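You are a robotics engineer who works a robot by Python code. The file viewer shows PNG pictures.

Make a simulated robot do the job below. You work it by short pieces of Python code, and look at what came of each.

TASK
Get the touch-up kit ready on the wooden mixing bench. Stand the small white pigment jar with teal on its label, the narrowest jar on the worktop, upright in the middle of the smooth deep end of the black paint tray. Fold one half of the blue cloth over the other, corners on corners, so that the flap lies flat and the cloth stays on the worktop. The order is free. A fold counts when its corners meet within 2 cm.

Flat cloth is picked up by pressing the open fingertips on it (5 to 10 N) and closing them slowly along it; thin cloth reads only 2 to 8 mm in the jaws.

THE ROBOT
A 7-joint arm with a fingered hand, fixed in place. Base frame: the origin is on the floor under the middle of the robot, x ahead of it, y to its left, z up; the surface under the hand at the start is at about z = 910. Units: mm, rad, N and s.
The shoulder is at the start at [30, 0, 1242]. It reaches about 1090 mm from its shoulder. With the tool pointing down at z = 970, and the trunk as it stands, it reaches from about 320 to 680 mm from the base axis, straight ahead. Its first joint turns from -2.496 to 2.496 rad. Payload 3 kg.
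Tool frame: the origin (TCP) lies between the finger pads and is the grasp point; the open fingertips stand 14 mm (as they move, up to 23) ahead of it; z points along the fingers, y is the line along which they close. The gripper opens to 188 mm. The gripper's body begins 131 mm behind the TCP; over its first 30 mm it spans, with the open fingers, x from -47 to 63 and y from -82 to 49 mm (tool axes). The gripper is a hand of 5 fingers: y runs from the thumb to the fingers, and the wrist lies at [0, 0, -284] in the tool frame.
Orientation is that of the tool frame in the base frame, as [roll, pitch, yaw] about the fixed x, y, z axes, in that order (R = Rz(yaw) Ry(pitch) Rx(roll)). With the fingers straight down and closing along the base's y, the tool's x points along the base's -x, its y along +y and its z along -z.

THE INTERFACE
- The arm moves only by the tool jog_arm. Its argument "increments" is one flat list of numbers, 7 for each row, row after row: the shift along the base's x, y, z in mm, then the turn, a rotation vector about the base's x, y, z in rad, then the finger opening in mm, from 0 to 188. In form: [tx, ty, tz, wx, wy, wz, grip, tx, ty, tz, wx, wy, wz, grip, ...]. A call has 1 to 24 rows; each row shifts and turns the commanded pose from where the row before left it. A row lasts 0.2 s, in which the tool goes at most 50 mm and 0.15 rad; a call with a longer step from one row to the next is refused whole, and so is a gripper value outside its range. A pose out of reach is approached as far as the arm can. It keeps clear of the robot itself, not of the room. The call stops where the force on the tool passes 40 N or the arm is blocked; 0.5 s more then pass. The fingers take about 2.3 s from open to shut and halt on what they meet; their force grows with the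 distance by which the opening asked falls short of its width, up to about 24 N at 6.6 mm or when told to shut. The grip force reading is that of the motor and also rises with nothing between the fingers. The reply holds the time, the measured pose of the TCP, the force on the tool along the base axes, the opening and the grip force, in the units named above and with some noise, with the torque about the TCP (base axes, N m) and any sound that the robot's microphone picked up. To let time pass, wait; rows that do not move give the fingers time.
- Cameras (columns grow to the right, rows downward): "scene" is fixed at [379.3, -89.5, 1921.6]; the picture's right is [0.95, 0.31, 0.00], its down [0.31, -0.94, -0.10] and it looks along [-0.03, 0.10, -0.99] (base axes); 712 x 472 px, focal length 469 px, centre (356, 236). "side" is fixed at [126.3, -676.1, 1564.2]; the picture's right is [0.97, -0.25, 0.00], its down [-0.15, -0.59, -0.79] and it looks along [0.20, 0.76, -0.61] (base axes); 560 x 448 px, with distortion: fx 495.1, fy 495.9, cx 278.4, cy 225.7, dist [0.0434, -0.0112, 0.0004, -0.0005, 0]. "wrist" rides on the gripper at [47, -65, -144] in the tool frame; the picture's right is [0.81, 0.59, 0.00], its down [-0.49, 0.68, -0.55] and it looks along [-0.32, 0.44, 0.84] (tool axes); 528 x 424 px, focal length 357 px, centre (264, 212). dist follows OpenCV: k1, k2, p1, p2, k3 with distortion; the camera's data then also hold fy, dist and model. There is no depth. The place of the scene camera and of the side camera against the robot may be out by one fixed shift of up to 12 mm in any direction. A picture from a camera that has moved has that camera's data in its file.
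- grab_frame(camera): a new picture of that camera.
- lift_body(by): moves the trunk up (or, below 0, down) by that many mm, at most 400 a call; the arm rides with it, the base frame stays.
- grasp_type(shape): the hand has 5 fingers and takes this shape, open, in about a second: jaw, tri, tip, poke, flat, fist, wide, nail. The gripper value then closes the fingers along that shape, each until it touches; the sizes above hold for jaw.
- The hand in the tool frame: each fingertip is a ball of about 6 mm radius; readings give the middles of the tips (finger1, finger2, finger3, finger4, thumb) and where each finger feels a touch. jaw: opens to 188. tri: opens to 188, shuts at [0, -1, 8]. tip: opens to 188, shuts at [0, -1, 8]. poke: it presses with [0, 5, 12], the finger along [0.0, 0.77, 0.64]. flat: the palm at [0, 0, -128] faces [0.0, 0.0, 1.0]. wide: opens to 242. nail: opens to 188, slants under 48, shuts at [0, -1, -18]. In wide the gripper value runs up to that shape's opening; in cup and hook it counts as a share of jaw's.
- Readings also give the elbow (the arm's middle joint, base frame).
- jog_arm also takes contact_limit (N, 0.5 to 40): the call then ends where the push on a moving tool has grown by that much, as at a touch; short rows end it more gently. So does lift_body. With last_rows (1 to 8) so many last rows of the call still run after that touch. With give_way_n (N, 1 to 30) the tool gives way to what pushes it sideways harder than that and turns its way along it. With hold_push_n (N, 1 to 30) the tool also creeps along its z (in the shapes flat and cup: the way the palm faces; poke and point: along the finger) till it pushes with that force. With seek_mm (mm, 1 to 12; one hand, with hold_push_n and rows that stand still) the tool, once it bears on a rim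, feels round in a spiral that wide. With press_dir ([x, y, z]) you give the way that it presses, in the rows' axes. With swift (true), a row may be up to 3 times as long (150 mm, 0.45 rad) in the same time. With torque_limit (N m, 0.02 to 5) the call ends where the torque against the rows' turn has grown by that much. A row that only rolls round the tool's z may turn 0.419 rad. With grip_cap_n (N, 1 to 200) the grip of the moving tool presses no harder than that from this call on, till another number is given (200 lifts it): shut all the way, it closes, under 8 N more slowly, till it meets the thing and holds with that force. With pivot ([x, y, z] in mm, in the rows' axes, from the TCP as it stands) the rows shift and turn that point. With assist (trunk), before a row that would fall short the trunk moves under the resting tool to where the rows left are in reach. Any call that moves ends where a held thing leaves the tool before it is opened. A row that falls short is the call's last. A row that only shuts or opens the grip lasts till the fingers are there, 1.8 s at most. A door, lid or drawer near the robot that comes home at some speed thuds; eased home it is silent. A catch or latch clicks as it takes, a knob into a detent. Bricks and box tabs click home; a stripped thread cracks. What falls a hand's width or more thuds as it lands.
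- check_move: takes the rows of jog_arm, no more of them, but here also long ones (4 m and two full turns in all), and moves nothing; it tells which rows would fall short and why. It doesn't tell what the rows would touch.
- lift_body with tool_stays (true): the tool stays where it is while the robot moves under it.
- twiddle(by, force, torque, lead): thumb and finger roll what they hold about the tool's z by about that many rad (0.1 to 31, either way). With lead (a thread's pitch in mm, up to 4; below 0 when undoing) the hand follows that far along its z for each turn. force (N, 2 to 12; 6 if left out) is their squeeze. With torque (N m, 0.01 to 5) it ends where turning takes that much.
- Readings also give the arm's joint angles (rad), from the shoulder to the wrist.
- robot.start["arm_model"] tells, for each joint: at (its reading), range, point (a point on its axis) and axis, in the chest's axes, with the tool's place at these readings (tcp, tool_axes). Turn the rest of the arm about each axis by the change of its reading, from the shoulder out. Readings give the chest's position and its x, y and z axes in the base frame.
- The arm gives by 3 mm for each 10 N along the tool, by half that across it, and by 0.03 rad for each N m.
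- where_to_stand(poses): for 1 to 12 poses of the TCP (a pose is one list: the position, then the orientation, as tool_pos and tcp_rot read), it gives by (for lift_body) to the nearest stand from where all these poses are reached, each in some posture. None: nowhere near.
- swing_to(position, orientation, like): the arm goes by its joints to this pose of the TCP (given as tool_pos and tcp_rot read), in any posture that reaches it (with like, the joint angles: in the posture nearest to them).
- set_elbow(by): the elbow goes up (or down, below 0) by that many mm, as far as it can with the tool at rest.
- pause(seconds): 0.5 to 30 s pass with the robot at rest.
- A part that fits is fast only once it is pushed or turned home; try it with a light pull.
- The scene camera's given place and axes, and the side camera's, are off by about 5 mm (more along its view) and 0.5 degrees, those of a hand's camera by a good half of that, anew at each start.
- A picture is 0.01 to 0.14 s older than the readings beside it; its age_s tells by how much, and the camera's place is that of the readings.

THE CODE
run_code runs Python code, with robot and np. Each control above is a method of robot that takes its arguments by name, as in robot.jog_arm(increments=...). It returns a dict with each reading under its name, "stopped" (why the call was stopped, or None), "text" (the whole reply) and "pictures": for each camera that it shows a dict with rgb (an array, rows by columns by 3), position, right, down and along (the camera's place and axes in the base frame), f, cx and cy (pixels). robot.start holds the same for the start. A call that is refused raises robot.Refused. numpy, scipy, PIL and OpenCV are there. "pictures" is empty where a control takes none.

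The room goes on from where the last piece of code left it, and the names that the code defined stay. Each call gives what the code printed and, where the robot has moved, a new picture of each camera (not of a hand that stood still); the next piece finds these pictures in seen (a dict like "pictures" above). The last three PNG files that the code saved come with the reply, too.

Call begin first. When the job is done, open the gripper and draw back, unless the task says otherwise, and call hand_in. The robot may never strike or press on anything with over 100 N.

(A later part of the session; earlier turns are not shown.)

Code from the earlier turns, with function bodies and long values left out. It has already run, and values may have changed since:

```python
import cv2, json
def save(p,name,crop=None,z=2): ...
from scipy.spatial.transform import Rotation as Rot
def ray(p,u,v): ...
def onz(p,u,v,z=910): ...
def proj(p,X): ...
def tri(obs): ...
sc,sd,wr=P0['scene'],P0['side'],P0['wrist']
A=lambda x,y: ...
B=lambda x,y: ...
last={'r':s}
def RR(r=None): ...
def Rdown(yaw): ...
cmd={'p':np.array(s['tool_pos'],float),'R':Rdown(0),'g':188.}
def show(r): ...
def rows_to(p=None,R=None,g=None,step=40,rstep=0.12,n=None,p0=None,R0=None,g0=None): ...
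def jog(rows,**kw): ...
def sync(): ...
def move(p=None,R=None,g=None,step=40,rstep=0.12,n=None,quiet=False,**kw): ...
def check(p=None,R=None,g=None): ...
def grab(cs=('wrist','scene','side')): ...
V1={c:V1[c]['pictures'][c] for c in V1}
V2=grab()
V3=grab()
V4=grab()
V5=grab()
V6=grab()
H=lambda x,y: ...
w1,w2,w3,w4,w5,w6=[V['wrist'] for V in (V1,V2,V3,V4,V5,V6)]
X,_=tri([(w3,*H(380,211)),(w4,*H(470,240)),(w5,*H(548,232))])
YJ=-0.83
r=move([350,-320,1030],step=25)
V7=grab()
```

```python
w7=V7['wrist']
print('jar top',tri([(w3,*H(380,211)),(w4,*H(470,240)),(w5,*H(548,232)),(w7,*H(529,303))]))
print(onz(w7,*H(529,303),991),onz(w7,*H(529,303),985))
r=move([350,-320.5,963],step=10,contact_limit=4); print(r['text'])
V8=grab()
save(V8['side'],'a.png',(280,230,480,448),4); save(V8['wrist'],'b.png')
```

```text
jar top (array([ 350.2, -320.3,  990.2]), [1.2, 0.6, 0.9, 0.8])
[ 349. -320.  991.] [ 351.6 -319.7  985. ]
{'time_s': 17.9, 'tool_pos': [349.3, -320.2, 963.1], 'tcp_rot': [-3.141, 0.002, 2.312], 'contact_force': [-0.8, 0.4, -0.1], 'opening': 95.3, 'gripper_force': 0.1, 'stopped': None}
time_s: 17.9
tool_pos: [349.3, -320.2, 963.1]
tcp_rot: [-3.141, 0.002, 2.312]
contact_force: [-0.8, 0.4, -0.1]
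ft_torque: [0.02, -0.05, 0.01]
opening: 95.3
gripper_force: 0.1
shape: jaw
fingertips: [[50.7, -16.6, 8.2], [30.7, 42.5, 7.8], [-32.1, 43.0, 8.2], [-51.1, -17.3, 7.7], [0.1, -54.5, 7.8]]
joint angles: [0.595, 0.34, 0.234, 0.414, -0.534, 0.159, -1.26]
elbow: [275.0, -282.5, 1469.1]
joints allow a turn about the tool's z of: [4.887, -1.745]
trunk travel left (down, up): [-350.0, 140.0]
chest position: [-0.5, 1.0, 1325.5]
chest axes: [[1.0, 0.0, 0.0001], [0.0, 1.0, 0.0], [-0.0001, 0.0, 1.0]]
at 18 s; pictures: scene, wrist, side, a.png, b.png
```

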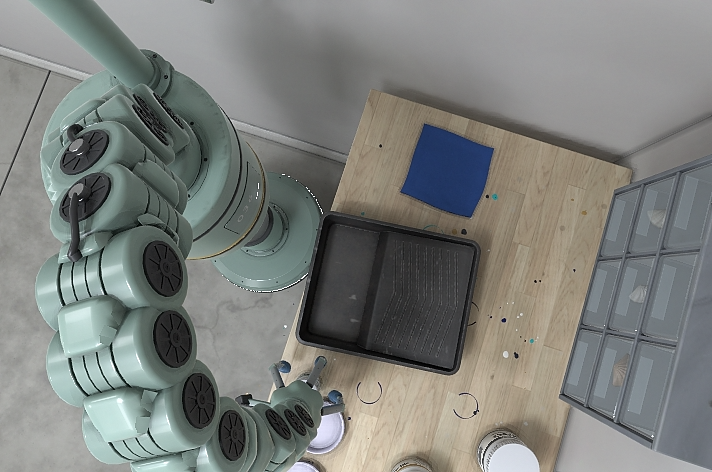

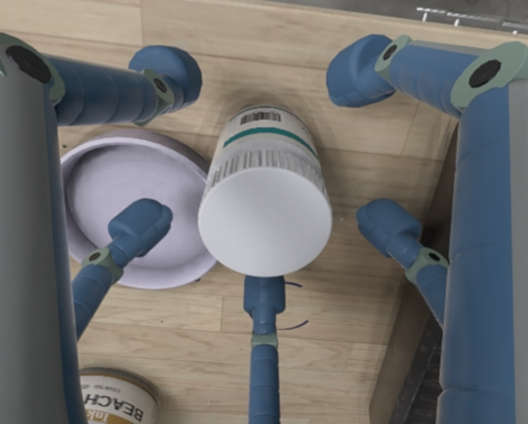

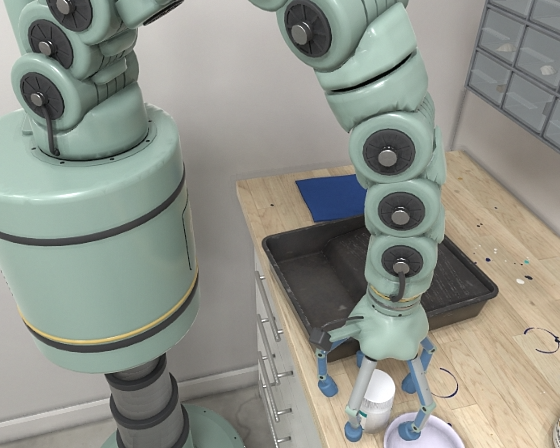

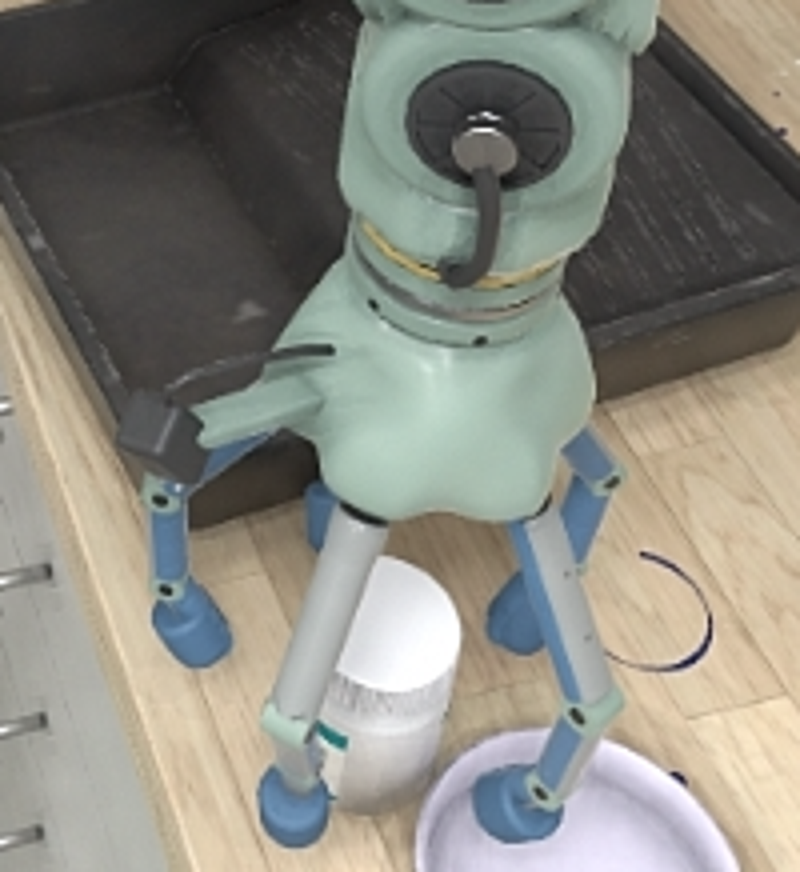

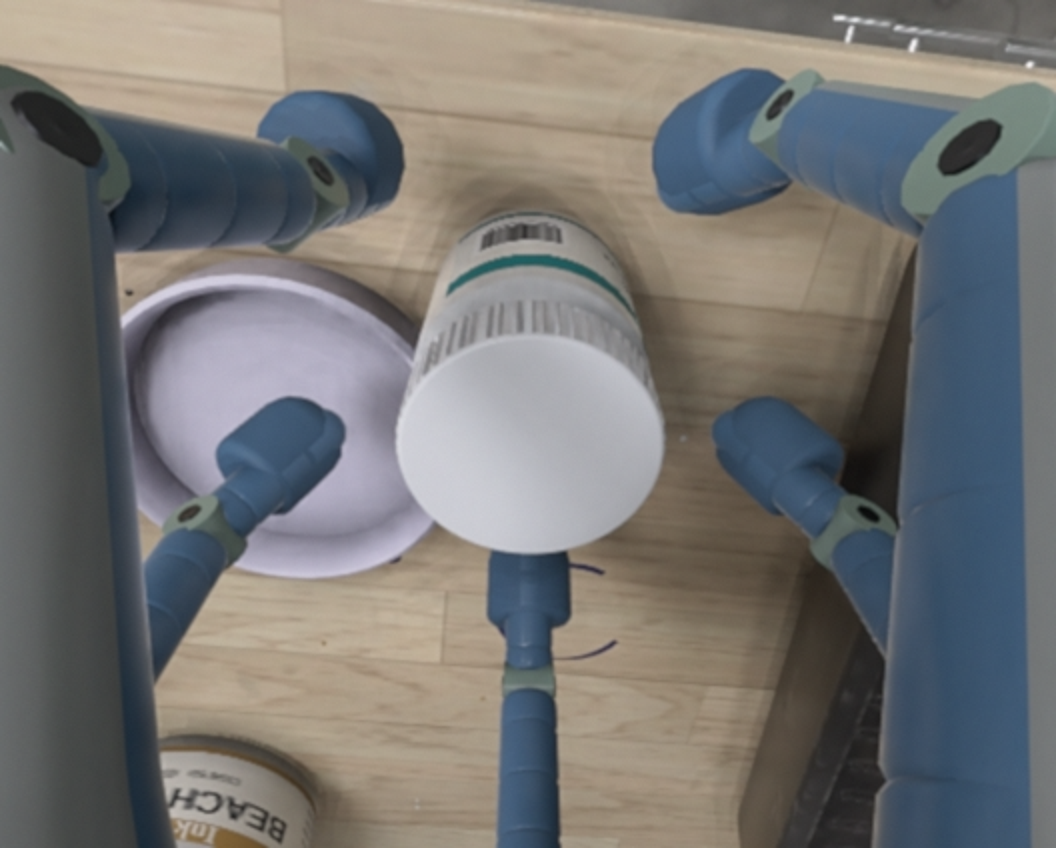

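```python
r=jog([[0,0,0,0,0,0,64]],grip_cap_n=12); show(r)
r=jog([[0,0,0,0,0,0,0]]+[[0,0,0,0,0,0,0]]*3,grip_cap_n=12); cmd['g']=0; print(r['text'])
r=move([350,-320.5,985],step=6); print(r['text'])
V9=grab()
save(V9['side'],'a.png',(280,230,480,448),4)
```

```text
{'time_s': 19.2, 'tool_pos': [349.1, -320.3, 963.2], 'tcp_rot': [-3.141, 0.002, 2.312], 'contact_force': [-0.3, 0.1, -1.0], 'opening': 62.6, 'gripper_force': 0.0, 'stopped': None}
time_s: 20.6
tool_pos: [349.1, -320.3, 962.9]
tcp_rot: [-3.141, 0.002, 2.312]
contact_force: [1.1, 0.5, 0.1]
mean force: [-0.21, 0.22, 0.15]
ft_torque: [0.0, 0.0, -0.02]
opening: 48.2
gripper_force: 12.1
shape: jaw
fingertips: [[27.4, -9.2, 7.3], [17.3, 23.5, 7.0], [-18.6, 23.9, 7.6], [-29.3, -9.2, 9.0], [0.0, -30.2, 7.0]]
touch: [[25.4, -9.0, 8.1], [15.1, 21.8, 7.1], [-16.0, 21.0, 7.9], [-25.4, -7.8, 8.6], [-0.5, -26.1, 7.1]]
joint angles: [0.595, 0.34, 0.232, 0.414, -0.534, 0.159, -1.258]
elbow: [275.0, -282.5, 1469.1]
joints allow a turn about the tool's z of: [4.887, -1.745]
trunk travel left (down, up): [-350.0, 140.0]
chest position: [-0.4, 0.9, 1325.5]
chest axes: [[1.0, 0.0, 0.0], [0.0, 1.0, 0.0], [0.0, 0.0, 1.0]]
{'time_s': 21.9, 'tool_pos': [350.8, -320.1, 985.5], 'tcp_rot': [-3.141, 0.002, 2.312], 'contact_force': [0.0, -0.3, -1.5], 'opening': 48.3, 'gripper_force': 12.0, 'stopped': None}
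time_s: 21.9
tool_pos: [350.8, -320.1, 985.5]
tcp_rot: [-3.141, 0.002, 2.312]
contact_force: [0.0, -0.3, -1.5]
ft_torque: [0.04, -0.02, -0.02]
opening: 48.3
gripper_force: 12.0
shape: jaw
fingertips: [[27.4, -8.3, 8.4], [17.3, 23.5, 7.0], [-18.6, 23.9, 7.6], [-29.3, -9.2, 9.0], [0.0, -30.2, 7.0]]
touch: [[25.5, -8.6, 8.2], [15.3, 21.7, 6.4], [-16.0, 21.1, 8.1], [-26.7, -7.9, 8.4], [-0.2, -27.6, 6.2]]
joint angles: [0.599, 0.321, 0.232, 0.417, -0.534, 0.173, -1.257]
elbow: [271.2, -277.7, 1487.6]
joints allow a turn about the tool's z of: [4.887, -1.745]
trunk travel left (down, up): [-350.0, 140.0]
chest position: [-0.3, 0.7, 1325.5]
chest axes: [[1.0, 0.0, -0.0001], [0.0, 1.0, 0.0002], [0.0001, -0.0002, 1.0]]
at 22 s; pictures: scene, wrist, side, a.png
```

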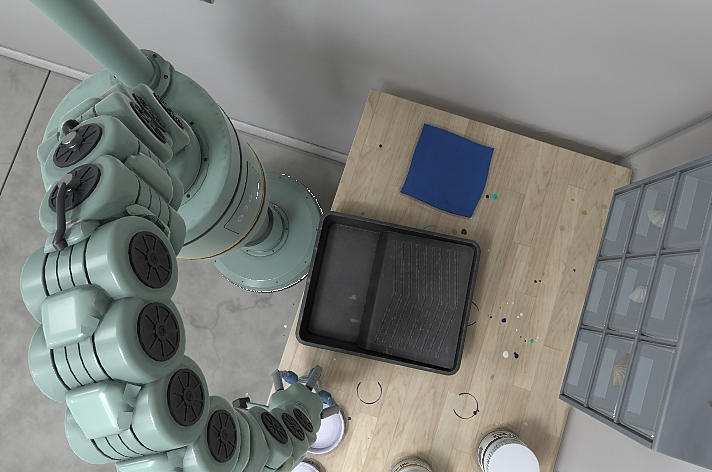

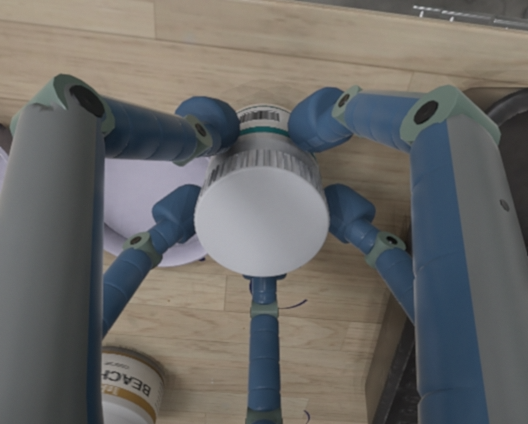

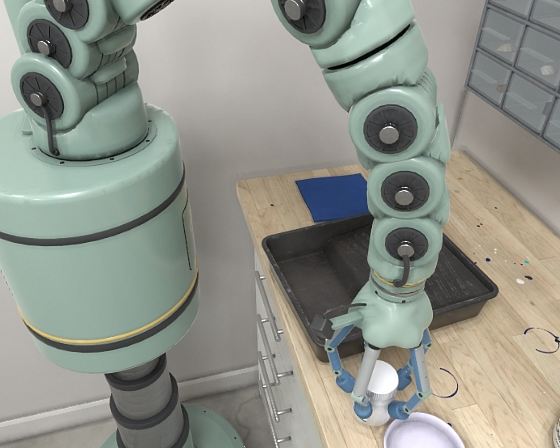

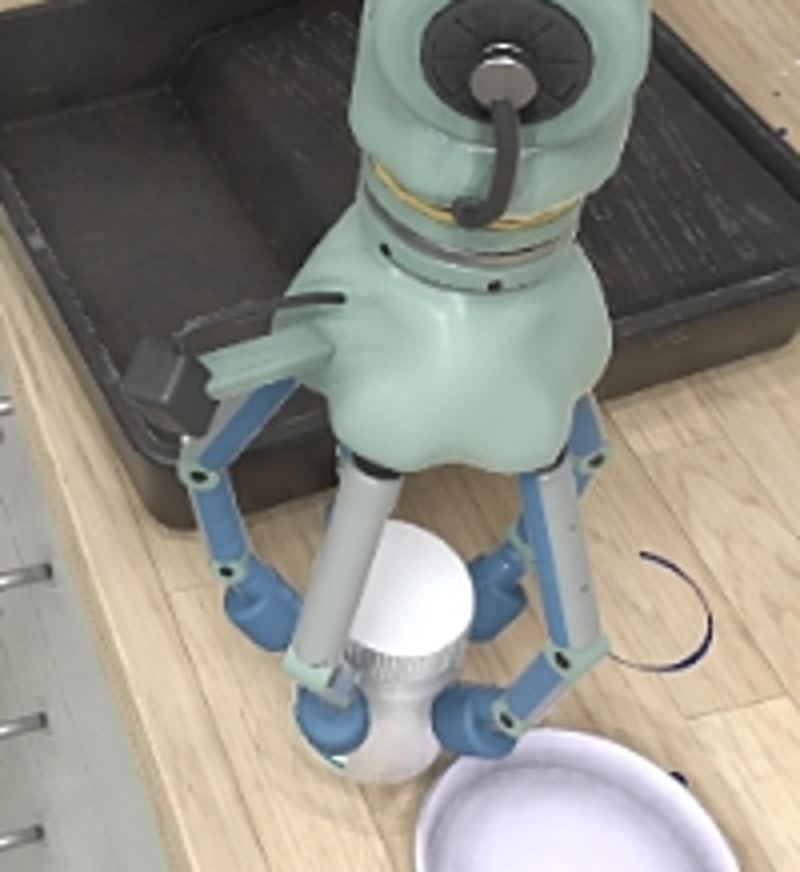

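```python
r=move([350,-320.5,1065],step=20)
r=move([358,-88,1065],step=25)
r=move([358,-88,1000],step=15,contact_limit=4); print(r['text'])
V10=grab()
save(V10['side'],'a.png',(240,180,440,400),4); save(V10['wrist'],'b.png')
```

```text
{'time_s': 23.2, 'tool_pos': [350.8, -321.1, 1064.0], 'tcp_rot': [-3.141, 0.002, 2.312], 'contact_force': [-0.4, -0.1, -0.5], 'opening': 48.4, 'gripper_force': 11.8, 'stopped': None}
{'time_s': 25.8, 'tool_pos': [357.5, -89.0, 1064.8], 'tcp_rot': [3.141, 0.0, 2.309], 'contact_force': [0.3, -0.8, -2.0], 'opening': 49.0, 'gripper_force': 12.5, 'stopped': None}
{'time_s': 28.9, 'tool_pos': [357.3, -89.0, 999.8], 'tcp_rot': [3.139, -0.001, 2.309], 'contact_force': [0.4, 0.5, -0.3], 'opening': 49.1, 'gripper_force': 12.0, 'stopped': None}
time_s: 28.9
tool_pos: [357.3, -89.0, 999.8]
tcp_rot: [3.139, -0.001, 2.309]
contact_force: [0.4, 0.5, -0.3]
ft_torque: [0.01, -0.01, 0.02]
opening: 49.1
gripper_force: 12.0
shape: jaw
fingertips: [[27.7, -9.1, 6.5], [17.2, 23.8, 7.7], [-18.6, 23.9, 7.6], [-29.3, -9.2, 9.0], [0.0, -30.2, 7.0]]
touch: [[24.5, -8.4, 7.1], [15.2, 21.8, 8.6], [-17.1, 21.9, 7.7], [-26.0, -7.6, 8.3], [0.3, -26.3, 6.5]]
joint angles: [0.264, 0.25, 0.021, 0.574, -0.272, 0.035, -0.761]
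elbow: [338.1, -89.7, 1520.8]
joints allow a turn about the tool's z of: [5.061, -3.142]
trunk travel left (down, up): [-350.0, 140.0]
chest position: [-0.5, 0.9, 1325.5]
chest axes: [[1.0, 0.0, 0.0], [0.0, 1.0, 0.0], [0.0, 0.0, 1.0]]
at 29 s; pictures: scene, wrist, side, a.png, b.png
```

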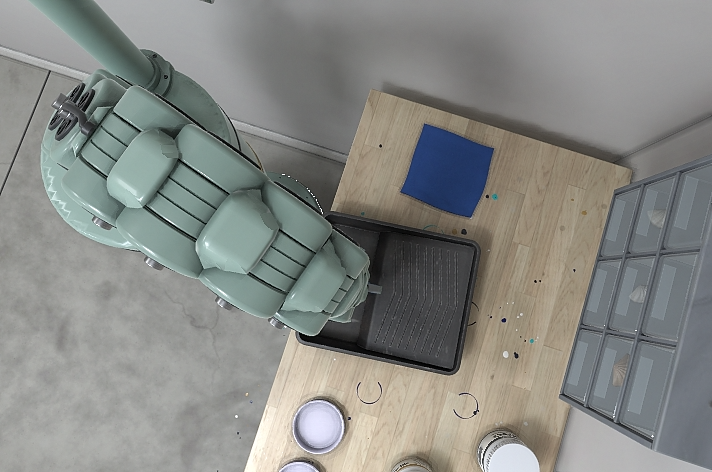

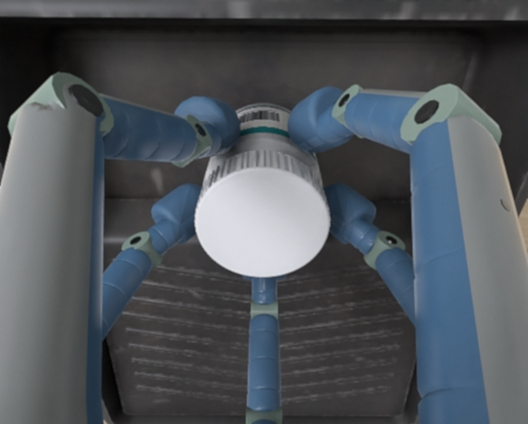

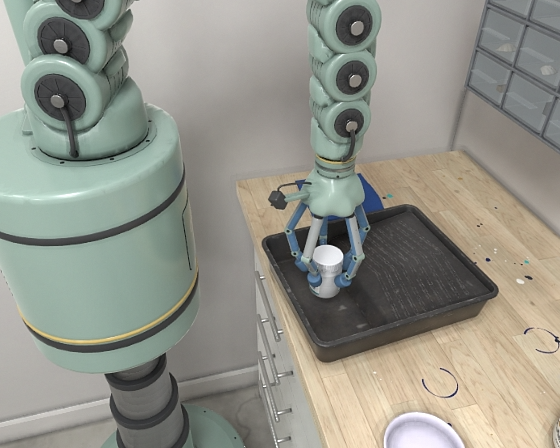

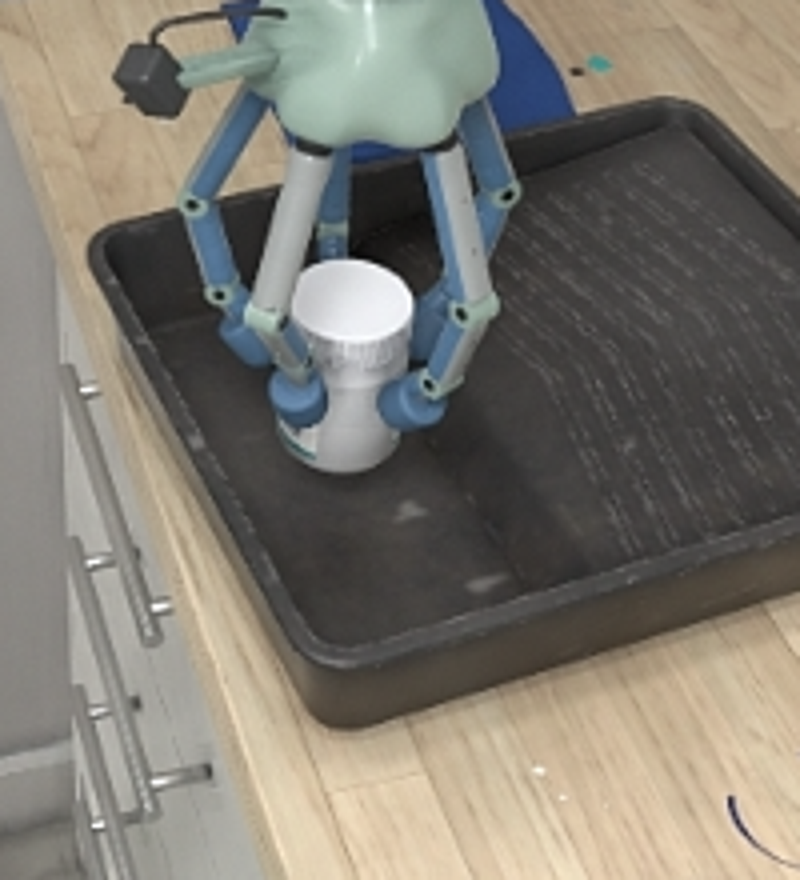

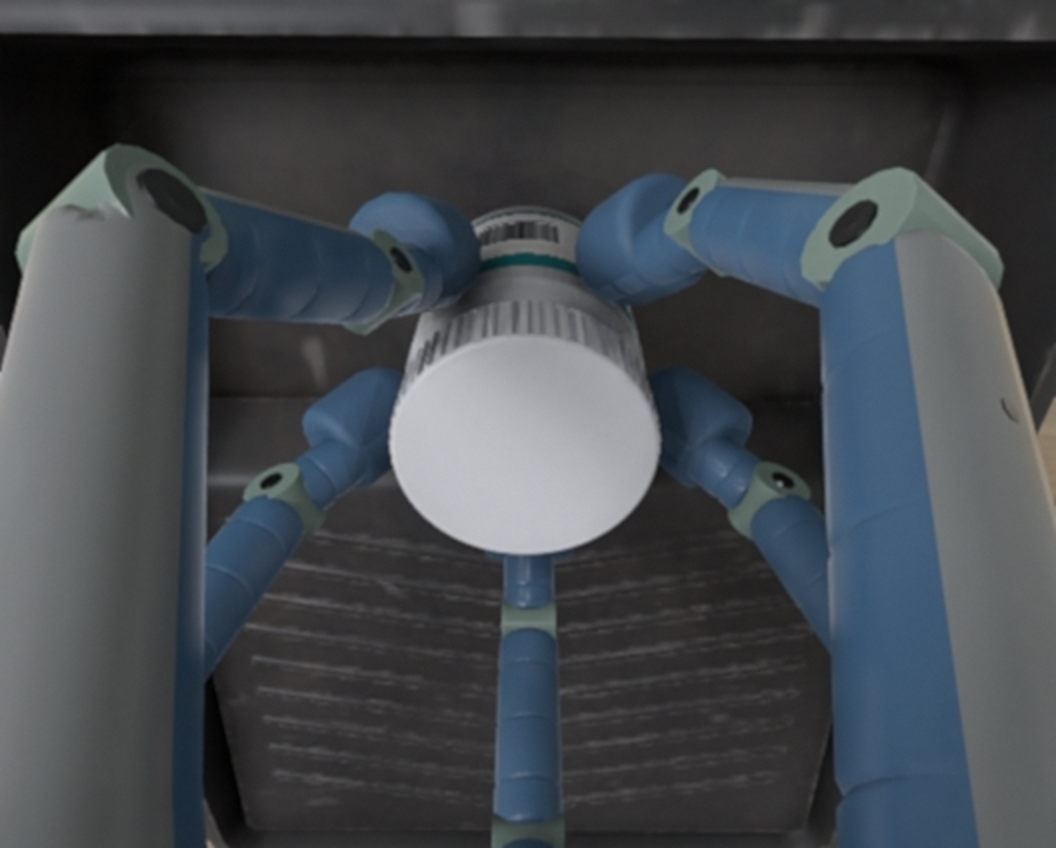

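```python
w10=V10['wrist']
c=[onz(w10,*H(*a),918) for a in [(105,62),(952,65),(215,398),(815,400)]];print(np.array(c))
r=move([358.5,-87.5,974],step=8,contact_limit=4)
r=move([358.5,-87.5,958],step=1.5,contact_limit=3); print(r['text'])
r=robot.pause(seconds=0.6); print(r['text'])
```

```text
[[ 314.5 -216.1  918. ]
 [ 288.4   23.2  918. ]
 [ 424.4 -199.2  918. ]
 [ 400.7   21.1  918. ]]
{'time_s': 30.5, 'tool_pos': [357.4, -88.5, 973.7], 'tcp_rot': [3.141, -0.001, 2.309], 'contact_force': [-0.1, 0.2, -0.7], 'opening': 49.0, 'gripper_force': 12.2, 'stopped': None}
NOT THERE time_s: 32.5
tool_pos: [356.4, -87.6, 967.8]
tcp_rot: [3.139, 0.0, 2.309]
contact_force: [-0.3, -0.8, -0.6]
ft_torque: [-0.01, 0.0, 0.01]
opening: 48.2
gripper_force: 12.3
shape: jaw
fingertips: [[28.1, -9.2, 8.3], [17.2, 23.8, 7.7], [-18.5, 24.1, 6.5], [-29.3, -9.2, 9.0], [0.0, -30.2, 7.0]]
touch: [[25.0, -9.3, 7.9], [15.0, 22.0, 8.7], [-15.8, 21.5, 7.0], [-25.7, -7.5, 8.3], [0.4, -26.3, 7.1]]
joint angles: [0.264, 0.284, 0.005, 0.567, -0.265, 0.007, -0.747]
elbow: [355.3, -90.2, 1487.2]
joints allow a turn about the tool's z of: [6.283, -3.316]
trunk travel left (down, up): [-350.0, 140.0]
chest position: [-0.4, 0.9, 1325.5]
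chest axes: [[1.0, 0.0, 0.0], [0.0, 1.0, 0.0], [0.0, 0.0, 1.0]]
stopped in row 7: the force on the tool changed by as much as was asked; the commanded pose now lies on the row's line, as far along as the tool got
{'time_s': 32.5, 'tool_pos': [356.4, -87.6, 967.8], 'tcp_rot': [3.139, 0.0, 2.309], 'contact_force': [-0.3, -0.8, -0.6], 'opening': 48.2, 'gripper_force': 12.3, 'stopped': "stopped in row 7: the force on the tool changed by as much as was asked; the commanded pose now lies on the row's line, as far along as the tool got"}
time_s: 32.5
tool_pos: [356.4, -87.6, 967.8]
tcp_rot: [3.139, 0.0, 2.309]
contact_force: [-0.3, -0.8, -0.6]
ft_torque: [-0.01, 0.0, 0.01]
opening: 48.2
gripper_force: 12.3
shape: jaw
fingertips: [[28.1, -9.2, 8.3], [17.2, 23.8, 7.7], [-18.5, 24.1, 6.5], [-29.3, -9.2, 9.0], [0.0, -30.2, 7.0]]
touch: [[25.0, -9.3, 7.9], [15.0, 22.0, 8.7], [-15.8, 21.5, 7.0], [-25.7, -7.5, 8.3], [0.4, -26.3, 7.1]]
joint angles: [0.264, 0.284, 0.005, 0.567, -0.265, 0.007, -0.747]
elbow: [355.3, -90.2, 1487.2]
joints allow a turn about the tool's z of: [6.283, -3.316]
trunk travel left (down, up): [-350.0, 140.0]
chest position: [-0.4, 0.9, 1325.5]
chest axes: [[1.0, 0.0, 0.0], [0.0, 1.0, 0.0], [0.0, 0.0, 1.0]]
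stopped in row 7: the force on the tool changed by as much as was asked; the commanded pose now lies on the row's line, as far along as the tool got
time_s: 33.1
tool_pos: [356.4, -87.6, 967.8]
tcp_rot: [3.139, 0.0, 2.309]
contact_force: [0.0, -0.4, 1.4]
mean force: [-0.06, 0.07, 0.41]
ft_torque: [0.0, -0.04, 0.01]
opening: 48.2
gripper_force: 11.5
shape: jaw
fingertips: [[28.1, -9.2, 8.3], [17.2, 23.8, 7.7], [-18.5, 24.1, 6.5], [-29.3, -9.2, 9.0], [0.0, -30.2, 7.0]]
touch: [[24.8, -8.3, 7.2], [14.1, 21.4, 7.7], [-16.4, 20.4, 6.5], [-26.1, -7.8, 7.7], [-0.3, -25.0, 8.3]]
joint angles: [0.264, 0.284, 0.005, 0.567, -0.265, 0.007, -0.747]
elbow: [355.3, -90.2, 1487.2]
trunk travel left (down, up): [-350.0, 140.0]
chest position: [-0.4, 0.9, 1325.5]
chest axes: [[1.0, 0.0, 0.0], [0.0, 1.0, 0.0], [0.0, 0.0, 1.0]]
at 33 s; pictures: scene, wrist, side
```

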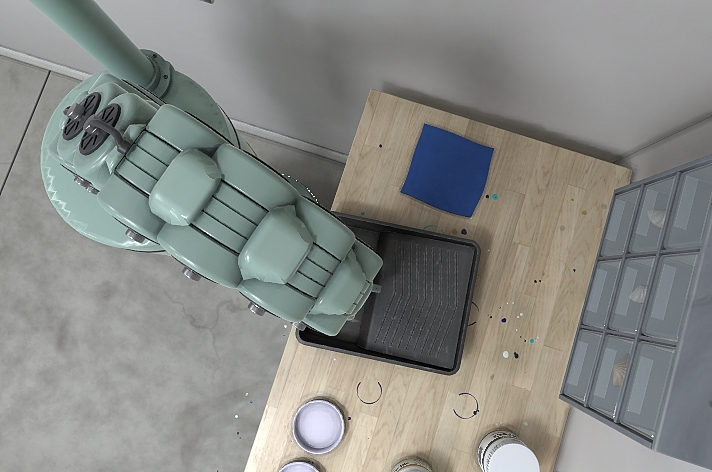

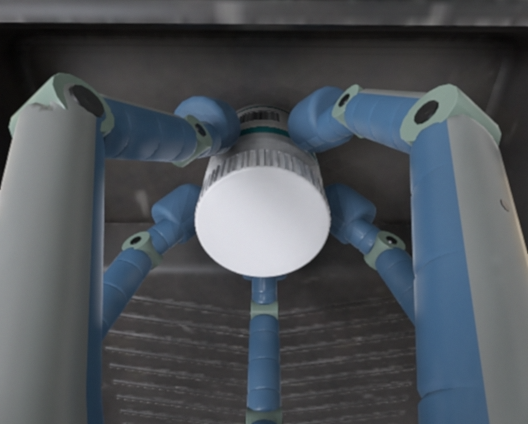

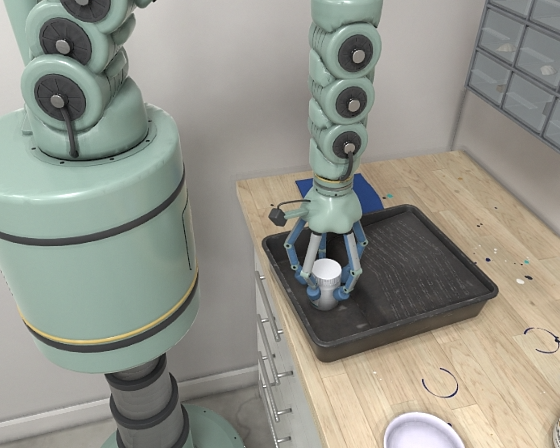

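```python
r=jog([[0,0,0,0,0,0,56],[0,0,0,0,0,0,72],[0,0,0,0,0,0,72]]); cmd['g']=72; print(r['text'])
cmd['R']=Rdown(YJ)*Rot.identity() if False else cmd['R']
r=move(cmd['p']+[0,0,50],step=8,contact_limit=5)
r=move([358,-88,1120],Rdown(YJ),step=30)
V11=grab()
save(V11['side'],'a.png',(240,180,440,400),4); save(V11['wrist'],'b.png')
```

```text
time_s: 34.9
tool_pos: [356.3, -87.6, 967.7]
tcp_rot: [3.139, -0.001, 2.309]
contact_force: [-0.1, 0.6, -0.7]
mean force: [-0.01, -0.08, 0.31]
ft_torque: [0.02, -0.02, 0.0]
opening: 71.9
gripper_force: 0.1
shape: jaw
fingertips: [[39.9, -13.1, 6.5], [24.7, 34.4, 8.3], [-24.9, 33.6, 8.2], [-39.6, -12.8, 7.8], [0.0, -42.9, 8.0]]
joint angles: [0.264, 0.284, 0.005, 0.567, -0.265, 0.007, -0.747]
elbow: [355.3, -90.2, 1487.2]
joints allow a turn about the tool's z of: [6.283, -3.316]
trunk travel left (down, up): [-350.0, 140.0]
chest position: [-0.4, 0.9, 1325.5]
chest axes: [[1.0, 0.0, 0.0], [0.0, 1.0, 0.0], [0.0, 0.0, 1.0]]
{'time_s': 37.3, 'tool_pos': [359.3, -88.2, 1015.4], 'tcp_rot': [3.14, -0.001, 2.313], 'contact_force': [0.3, 0.3, -0.7], 'opening': 71.9, 'gripper_force': 0.0, 'stopped': None}
{'time_s': 38.6, 'tool_pos': [357.6, -88.3, 1117.7], 'tcp_rot': [-3.139, 0.0, 2.31], 'contact_force': [-0.9, -0.2, -0.4], 'opening': 71.9, 'gripper_force': 0.1, 'stopped': None}
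at 39 s; pictures: scene, wrist, side, a.png, b.png
```

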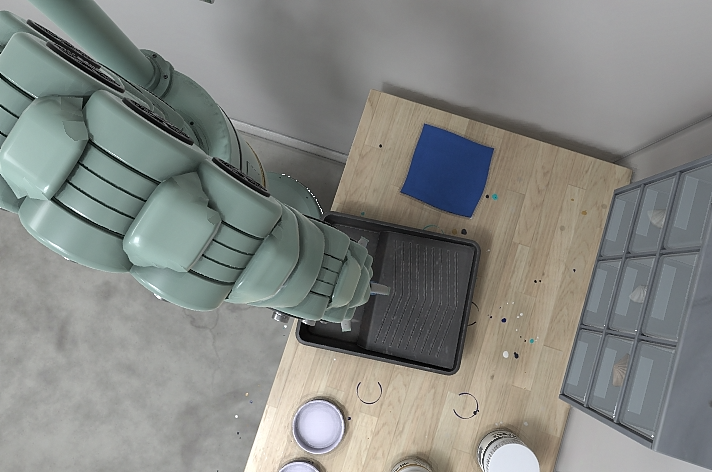

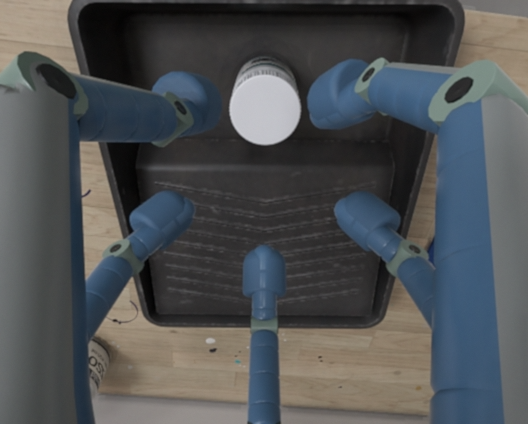

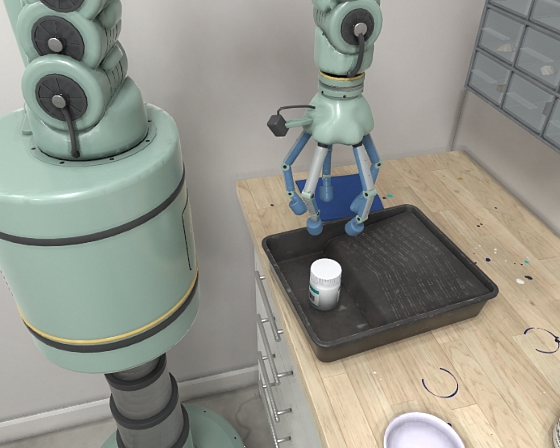

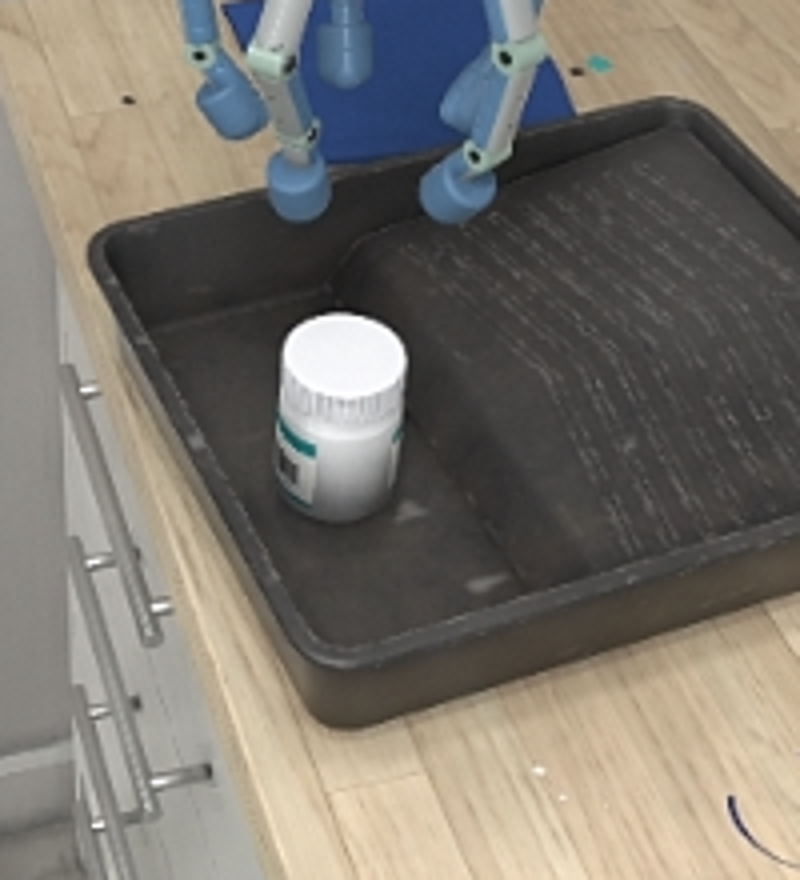

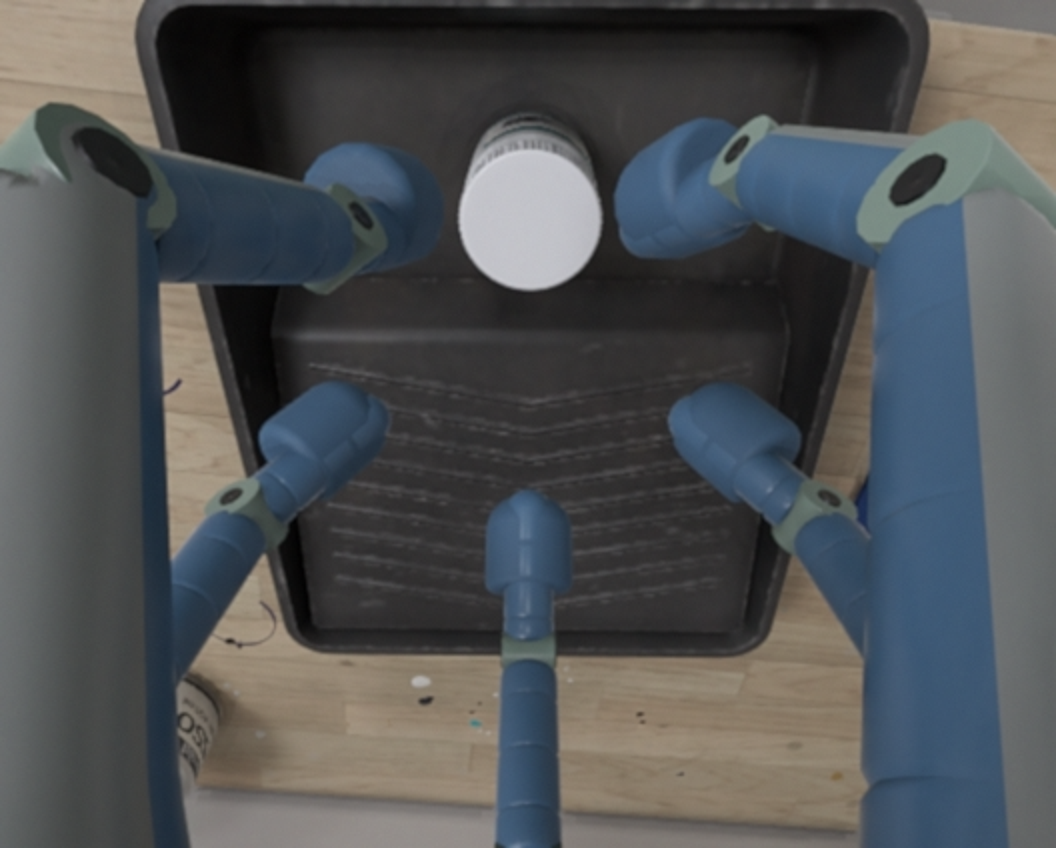

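```python
r=move([480,150,1120],Rdown(-0.83),g=150)
V12=grab()
for shp in ['tri','tip']:
    r=robot.grasp_type(shape=shp); last['r']=r
    print(shp,r['opening'],r['fingertips'])
    for g in (60,30,0):
        r=jog([[0,0,0,0,0,0,g]]*2); print(g,r['opening'],r['gripper_force'],r['fingertips'])
    Vt=grab(); 
    im=np.hstack([cv2.resize(Vt['side']['rgb'][0:220,230:450],(660,660),interpolation=cv2.INTER_CUBIC),cv2.resize(Vt['wrist']['rgb'],(822,660),interpolation=cv2.INTER_CUBIC)])
    save(im,shp+'.png',z=1)
cmd['g']=0
save(V12['wrist'],'a.png')
```

```text
{'time_s': 40.5, 'tool_pos': [481.1, 149.0, 1119.4], 'tcp_rot': [-3.134, -0.001, 2.312], 'contact_force': [0.0, -0.7, 0.6], 'opening': 145.7, 'gripper_force': 0.0, 'stopped': None}
tri 188.0 [[138.0, -45.2, -18.1], [59.0, 80.5, 7.5], [-58.6, 80.4, 8.2], [-134.1, -44.7, -16.1], [0.5, -99.5, 8.1]]
60 60.6 0.0 [[134.8, -43.7, -15.0], [22.0, 29.0, 6.8], [-21.1, 29.1, 7.6], [-134.2, -43.7, -14.2], [-1.2, -35.8, 7.3]]
30 30.6 0.0 [[133.8, -42.6, -14.4], [11.0, 17.1, 7.4], [-13.3, 17.3, 7.3], [-133.3, -43.0, -12.8], [0.0, -20.8, 8.0]]
0 0.0 11.9 [[122.6, -40.2, -5.9], [4.1, 5.9, 8.8], [-4.5, 5.9, 8.2], [-119.3, -38.9, -2.7], [0.1, -1.2, 7.3]]
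tip 171.5 [[130.1, -41.6, -10.8], [55.7, 76.1, 9.7], [-56.4, 76.4, 8.3], [-130.5, -42.2, -10.9], [0.3, -98.1, 8.7]]
60 59.4 0.1 [[136.7, -44.5, -15.5], [21.4, 27.7, 8.6], [-20.8, 29.3, 8.6], [-134.7, -43.6, -16.3], [0.2, -36.3, 8.2]]
30 29.1 0.0 [[136.7, -44.5, -15.5], [14.0, 17.5, 8.8], [-12.0, 16.7, 8.5], [-137.6, -45.6, -16.9], [-0.5, -21.5, 7.8]]
0 0.0 12.3 [[126.9, -40.8, -7.8], [4.2, 6.8, 7.8], [-4.0, 6.5, 8.6], [-124.5, -40.9, -6.3], [0.2, -1.0, 7.6]]
at 56 s; pictures: scene, wrist, side, tri.png, tip.png, a.png
```

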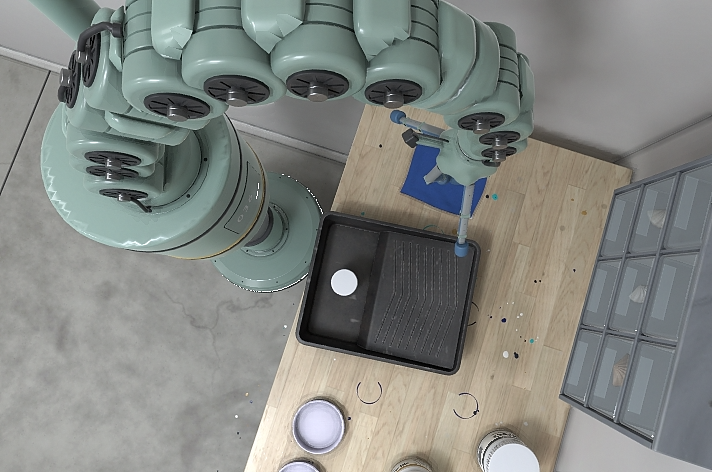

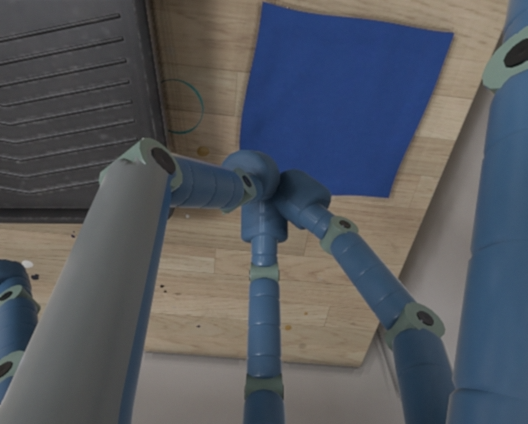

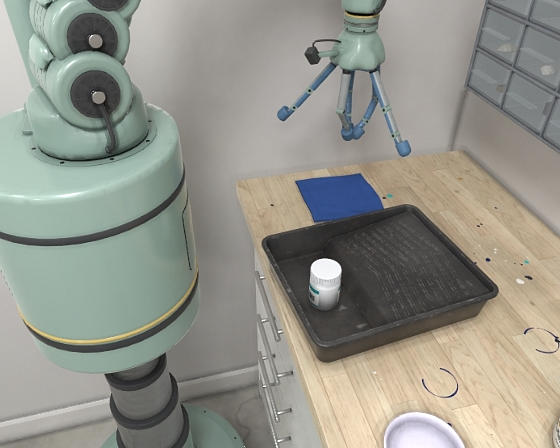

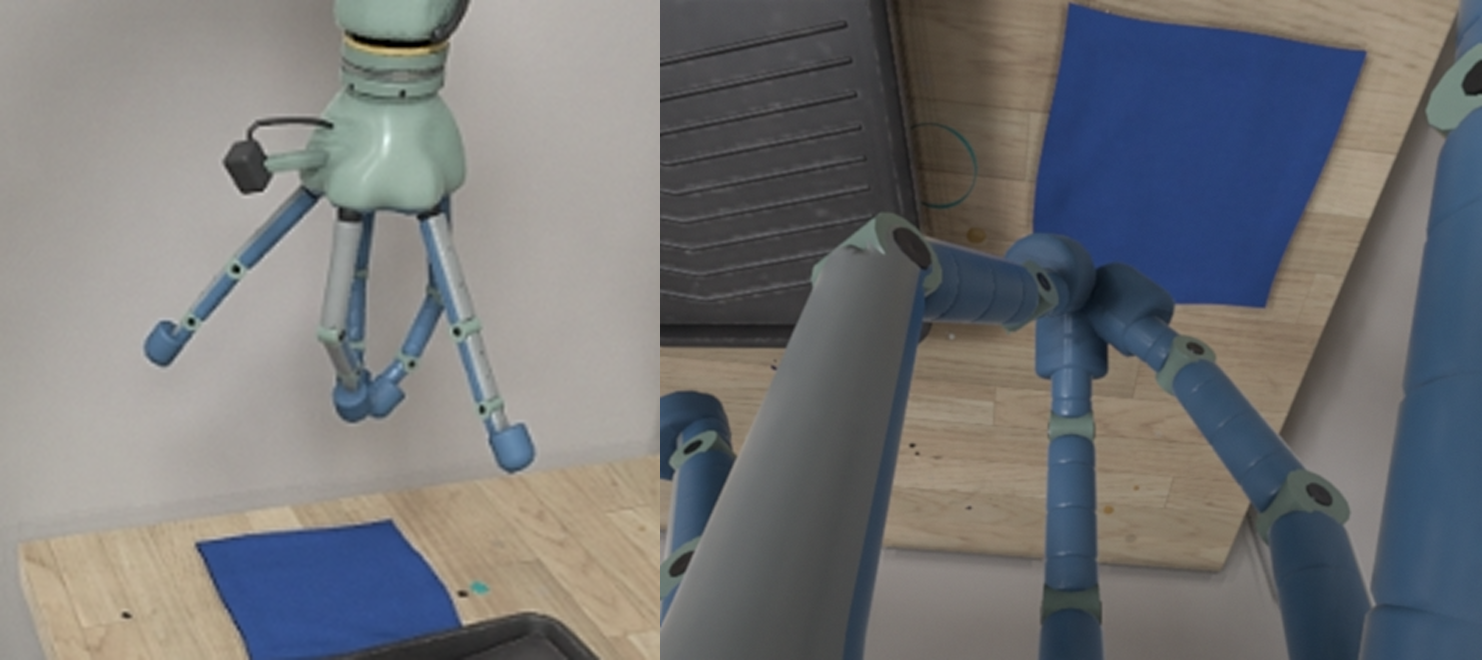

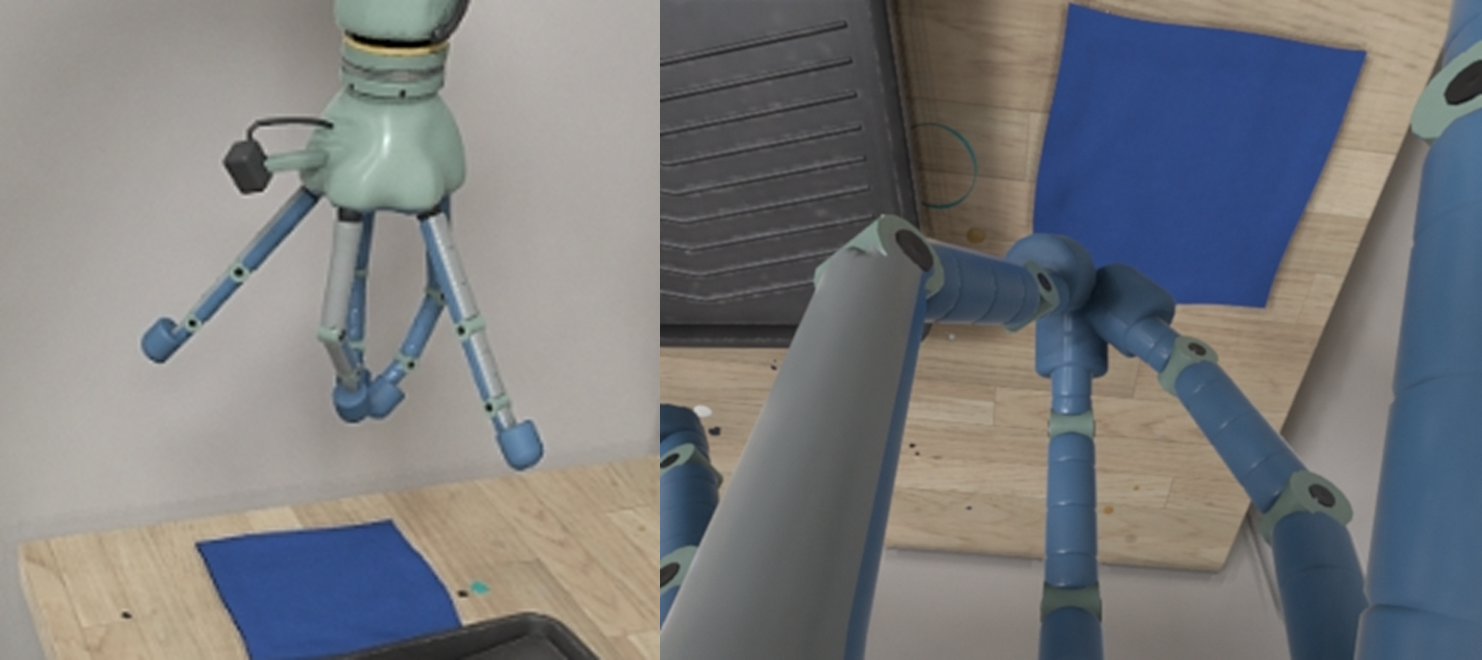

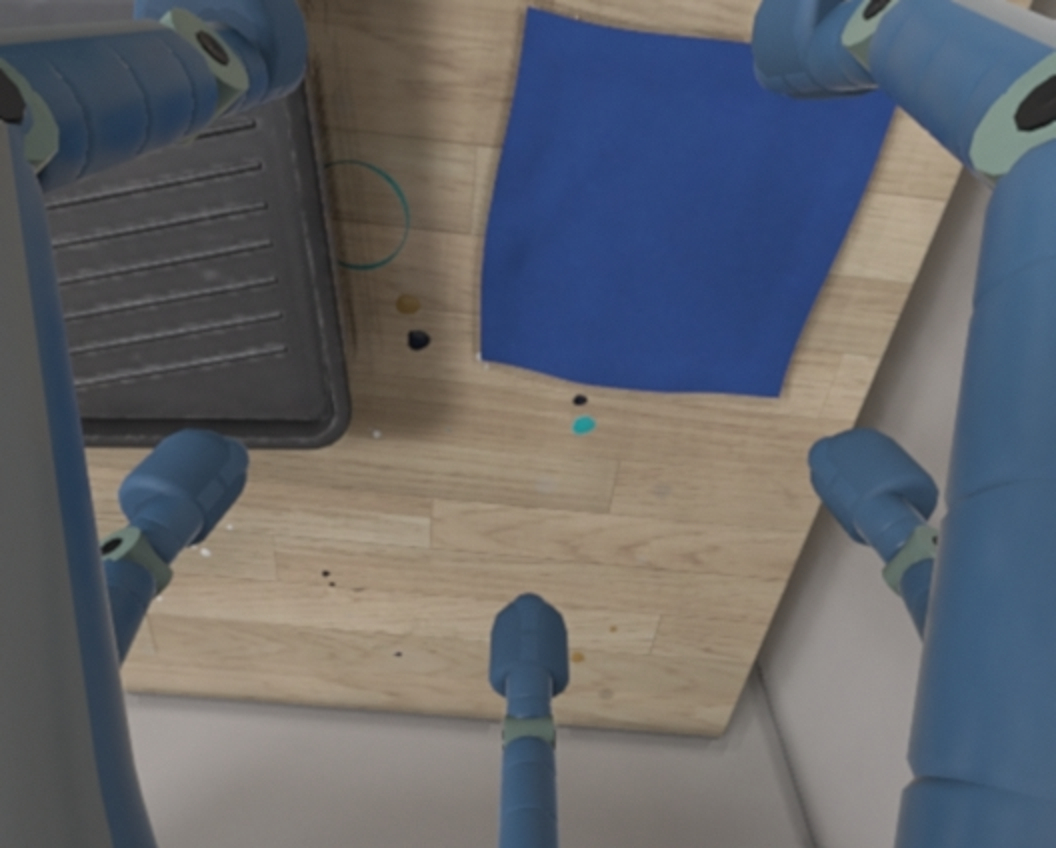

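```python
w12=V12['wrist']; wt=Vt['wrist']
def plane(p,a,b):
    o,d1=ray(p,*a);_,d2=ray(p,*b);n=np.cross(d1,d2);n/=np.linalg.norm(n);return n,n@o
pl=[plane(w12,H(760,665),H(815,848)),plane(w1,(177,320),(152,424)),plane(wr,(122,240),(73,325))]
for z in (900,1000):
    A_=np.array([n[:2] for n,d in pl]);b_=np.array([d-n[2]*z for n,d in pl]);print('wall corner',z,np.linalg.lstsq(A_,b_,rcond=None)[0])
print('table edge',onz(w12,*H(724,736),917),onz(w12,*H(965,165),917))
def mask(p):
    im=p['rgb'].astype(float);r_,g_,b_=im[...,0],im[...,1],im[...,2]
    return (b_>1.55*g_)&(b_>1.8*r_)&(b_>35)
def ortho(p,z=917,x0=340,x1=660,y0=70,y1=370,s=3):
    xs=np.arange(x0,x1,1/s);ys=np.arange(y1,y0,-1/s);X,Y=np.meshgrid(xs,ys)
    d=np.stack([X,Y,np.full_like(X,z)],-1)-p['position']
    w=d@p['along'];x=d@p['right']/w;y=d@p['down']/w
    if 'dist' in p:
        k1,k2,p1,p2,k3=p['dist'];r2=x*x+y*y;f=1+k1*r2+k2*r2*r2
        x,y=x*f+2*p1*x*y+p2*(r2+2*x*x), y*f+p1*(r2+2*y*y)+2*p2*x*y
    im=cv2.remap(np.ascontiguousarray(p['rgb']).astype(np.uint8),(p['cx']+p['f']*x).astype(np.float32),(p['cy']+p.get('fy',p['f'])*y).astype(np.float32),cv2.INTER_CUBIC)
    for gx in range(int(np.ceil(x0/20)*20),x1,20):
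        u=int((gx-x0)*s)
        for gy in range(int(np.ceil(y0/20)*20),y1,20):
            cv2.circle(im,(u,int((y1-gy)*s)),1,(255,255,0),-1)
        cv2.putText(im,str(gx),(u-14,12),0,0.4,(255,0,0),1)
    for gy in range(int(np.ceil(y0/20)*20),y1,20): cv2.putText(im,str(gy),(0,int((y1-gy)*s)+4),0,0.4,(255,0,0),1)
    return im
save(ortho(wt),'a.png',z=1); save(ortho(w1),'b.png',z=1); save(ortho(V3['scene'],910),'c.png',z=1)
print([onz(w12,*H(*a),968) for a in [(350,410),(305,85)]])
```

```text
wall corner 900 [902.6 403.1]
wall corner 1000 [894.6 397.8]
table edge [902.6 353.4 917. ] [456.8 350.4 917. ]
[array([592.9,  72.4, 968. ]), array([448.9,  58.8, 968. ])]
at 56 s; pictures: a.png, b.png, c.png
```

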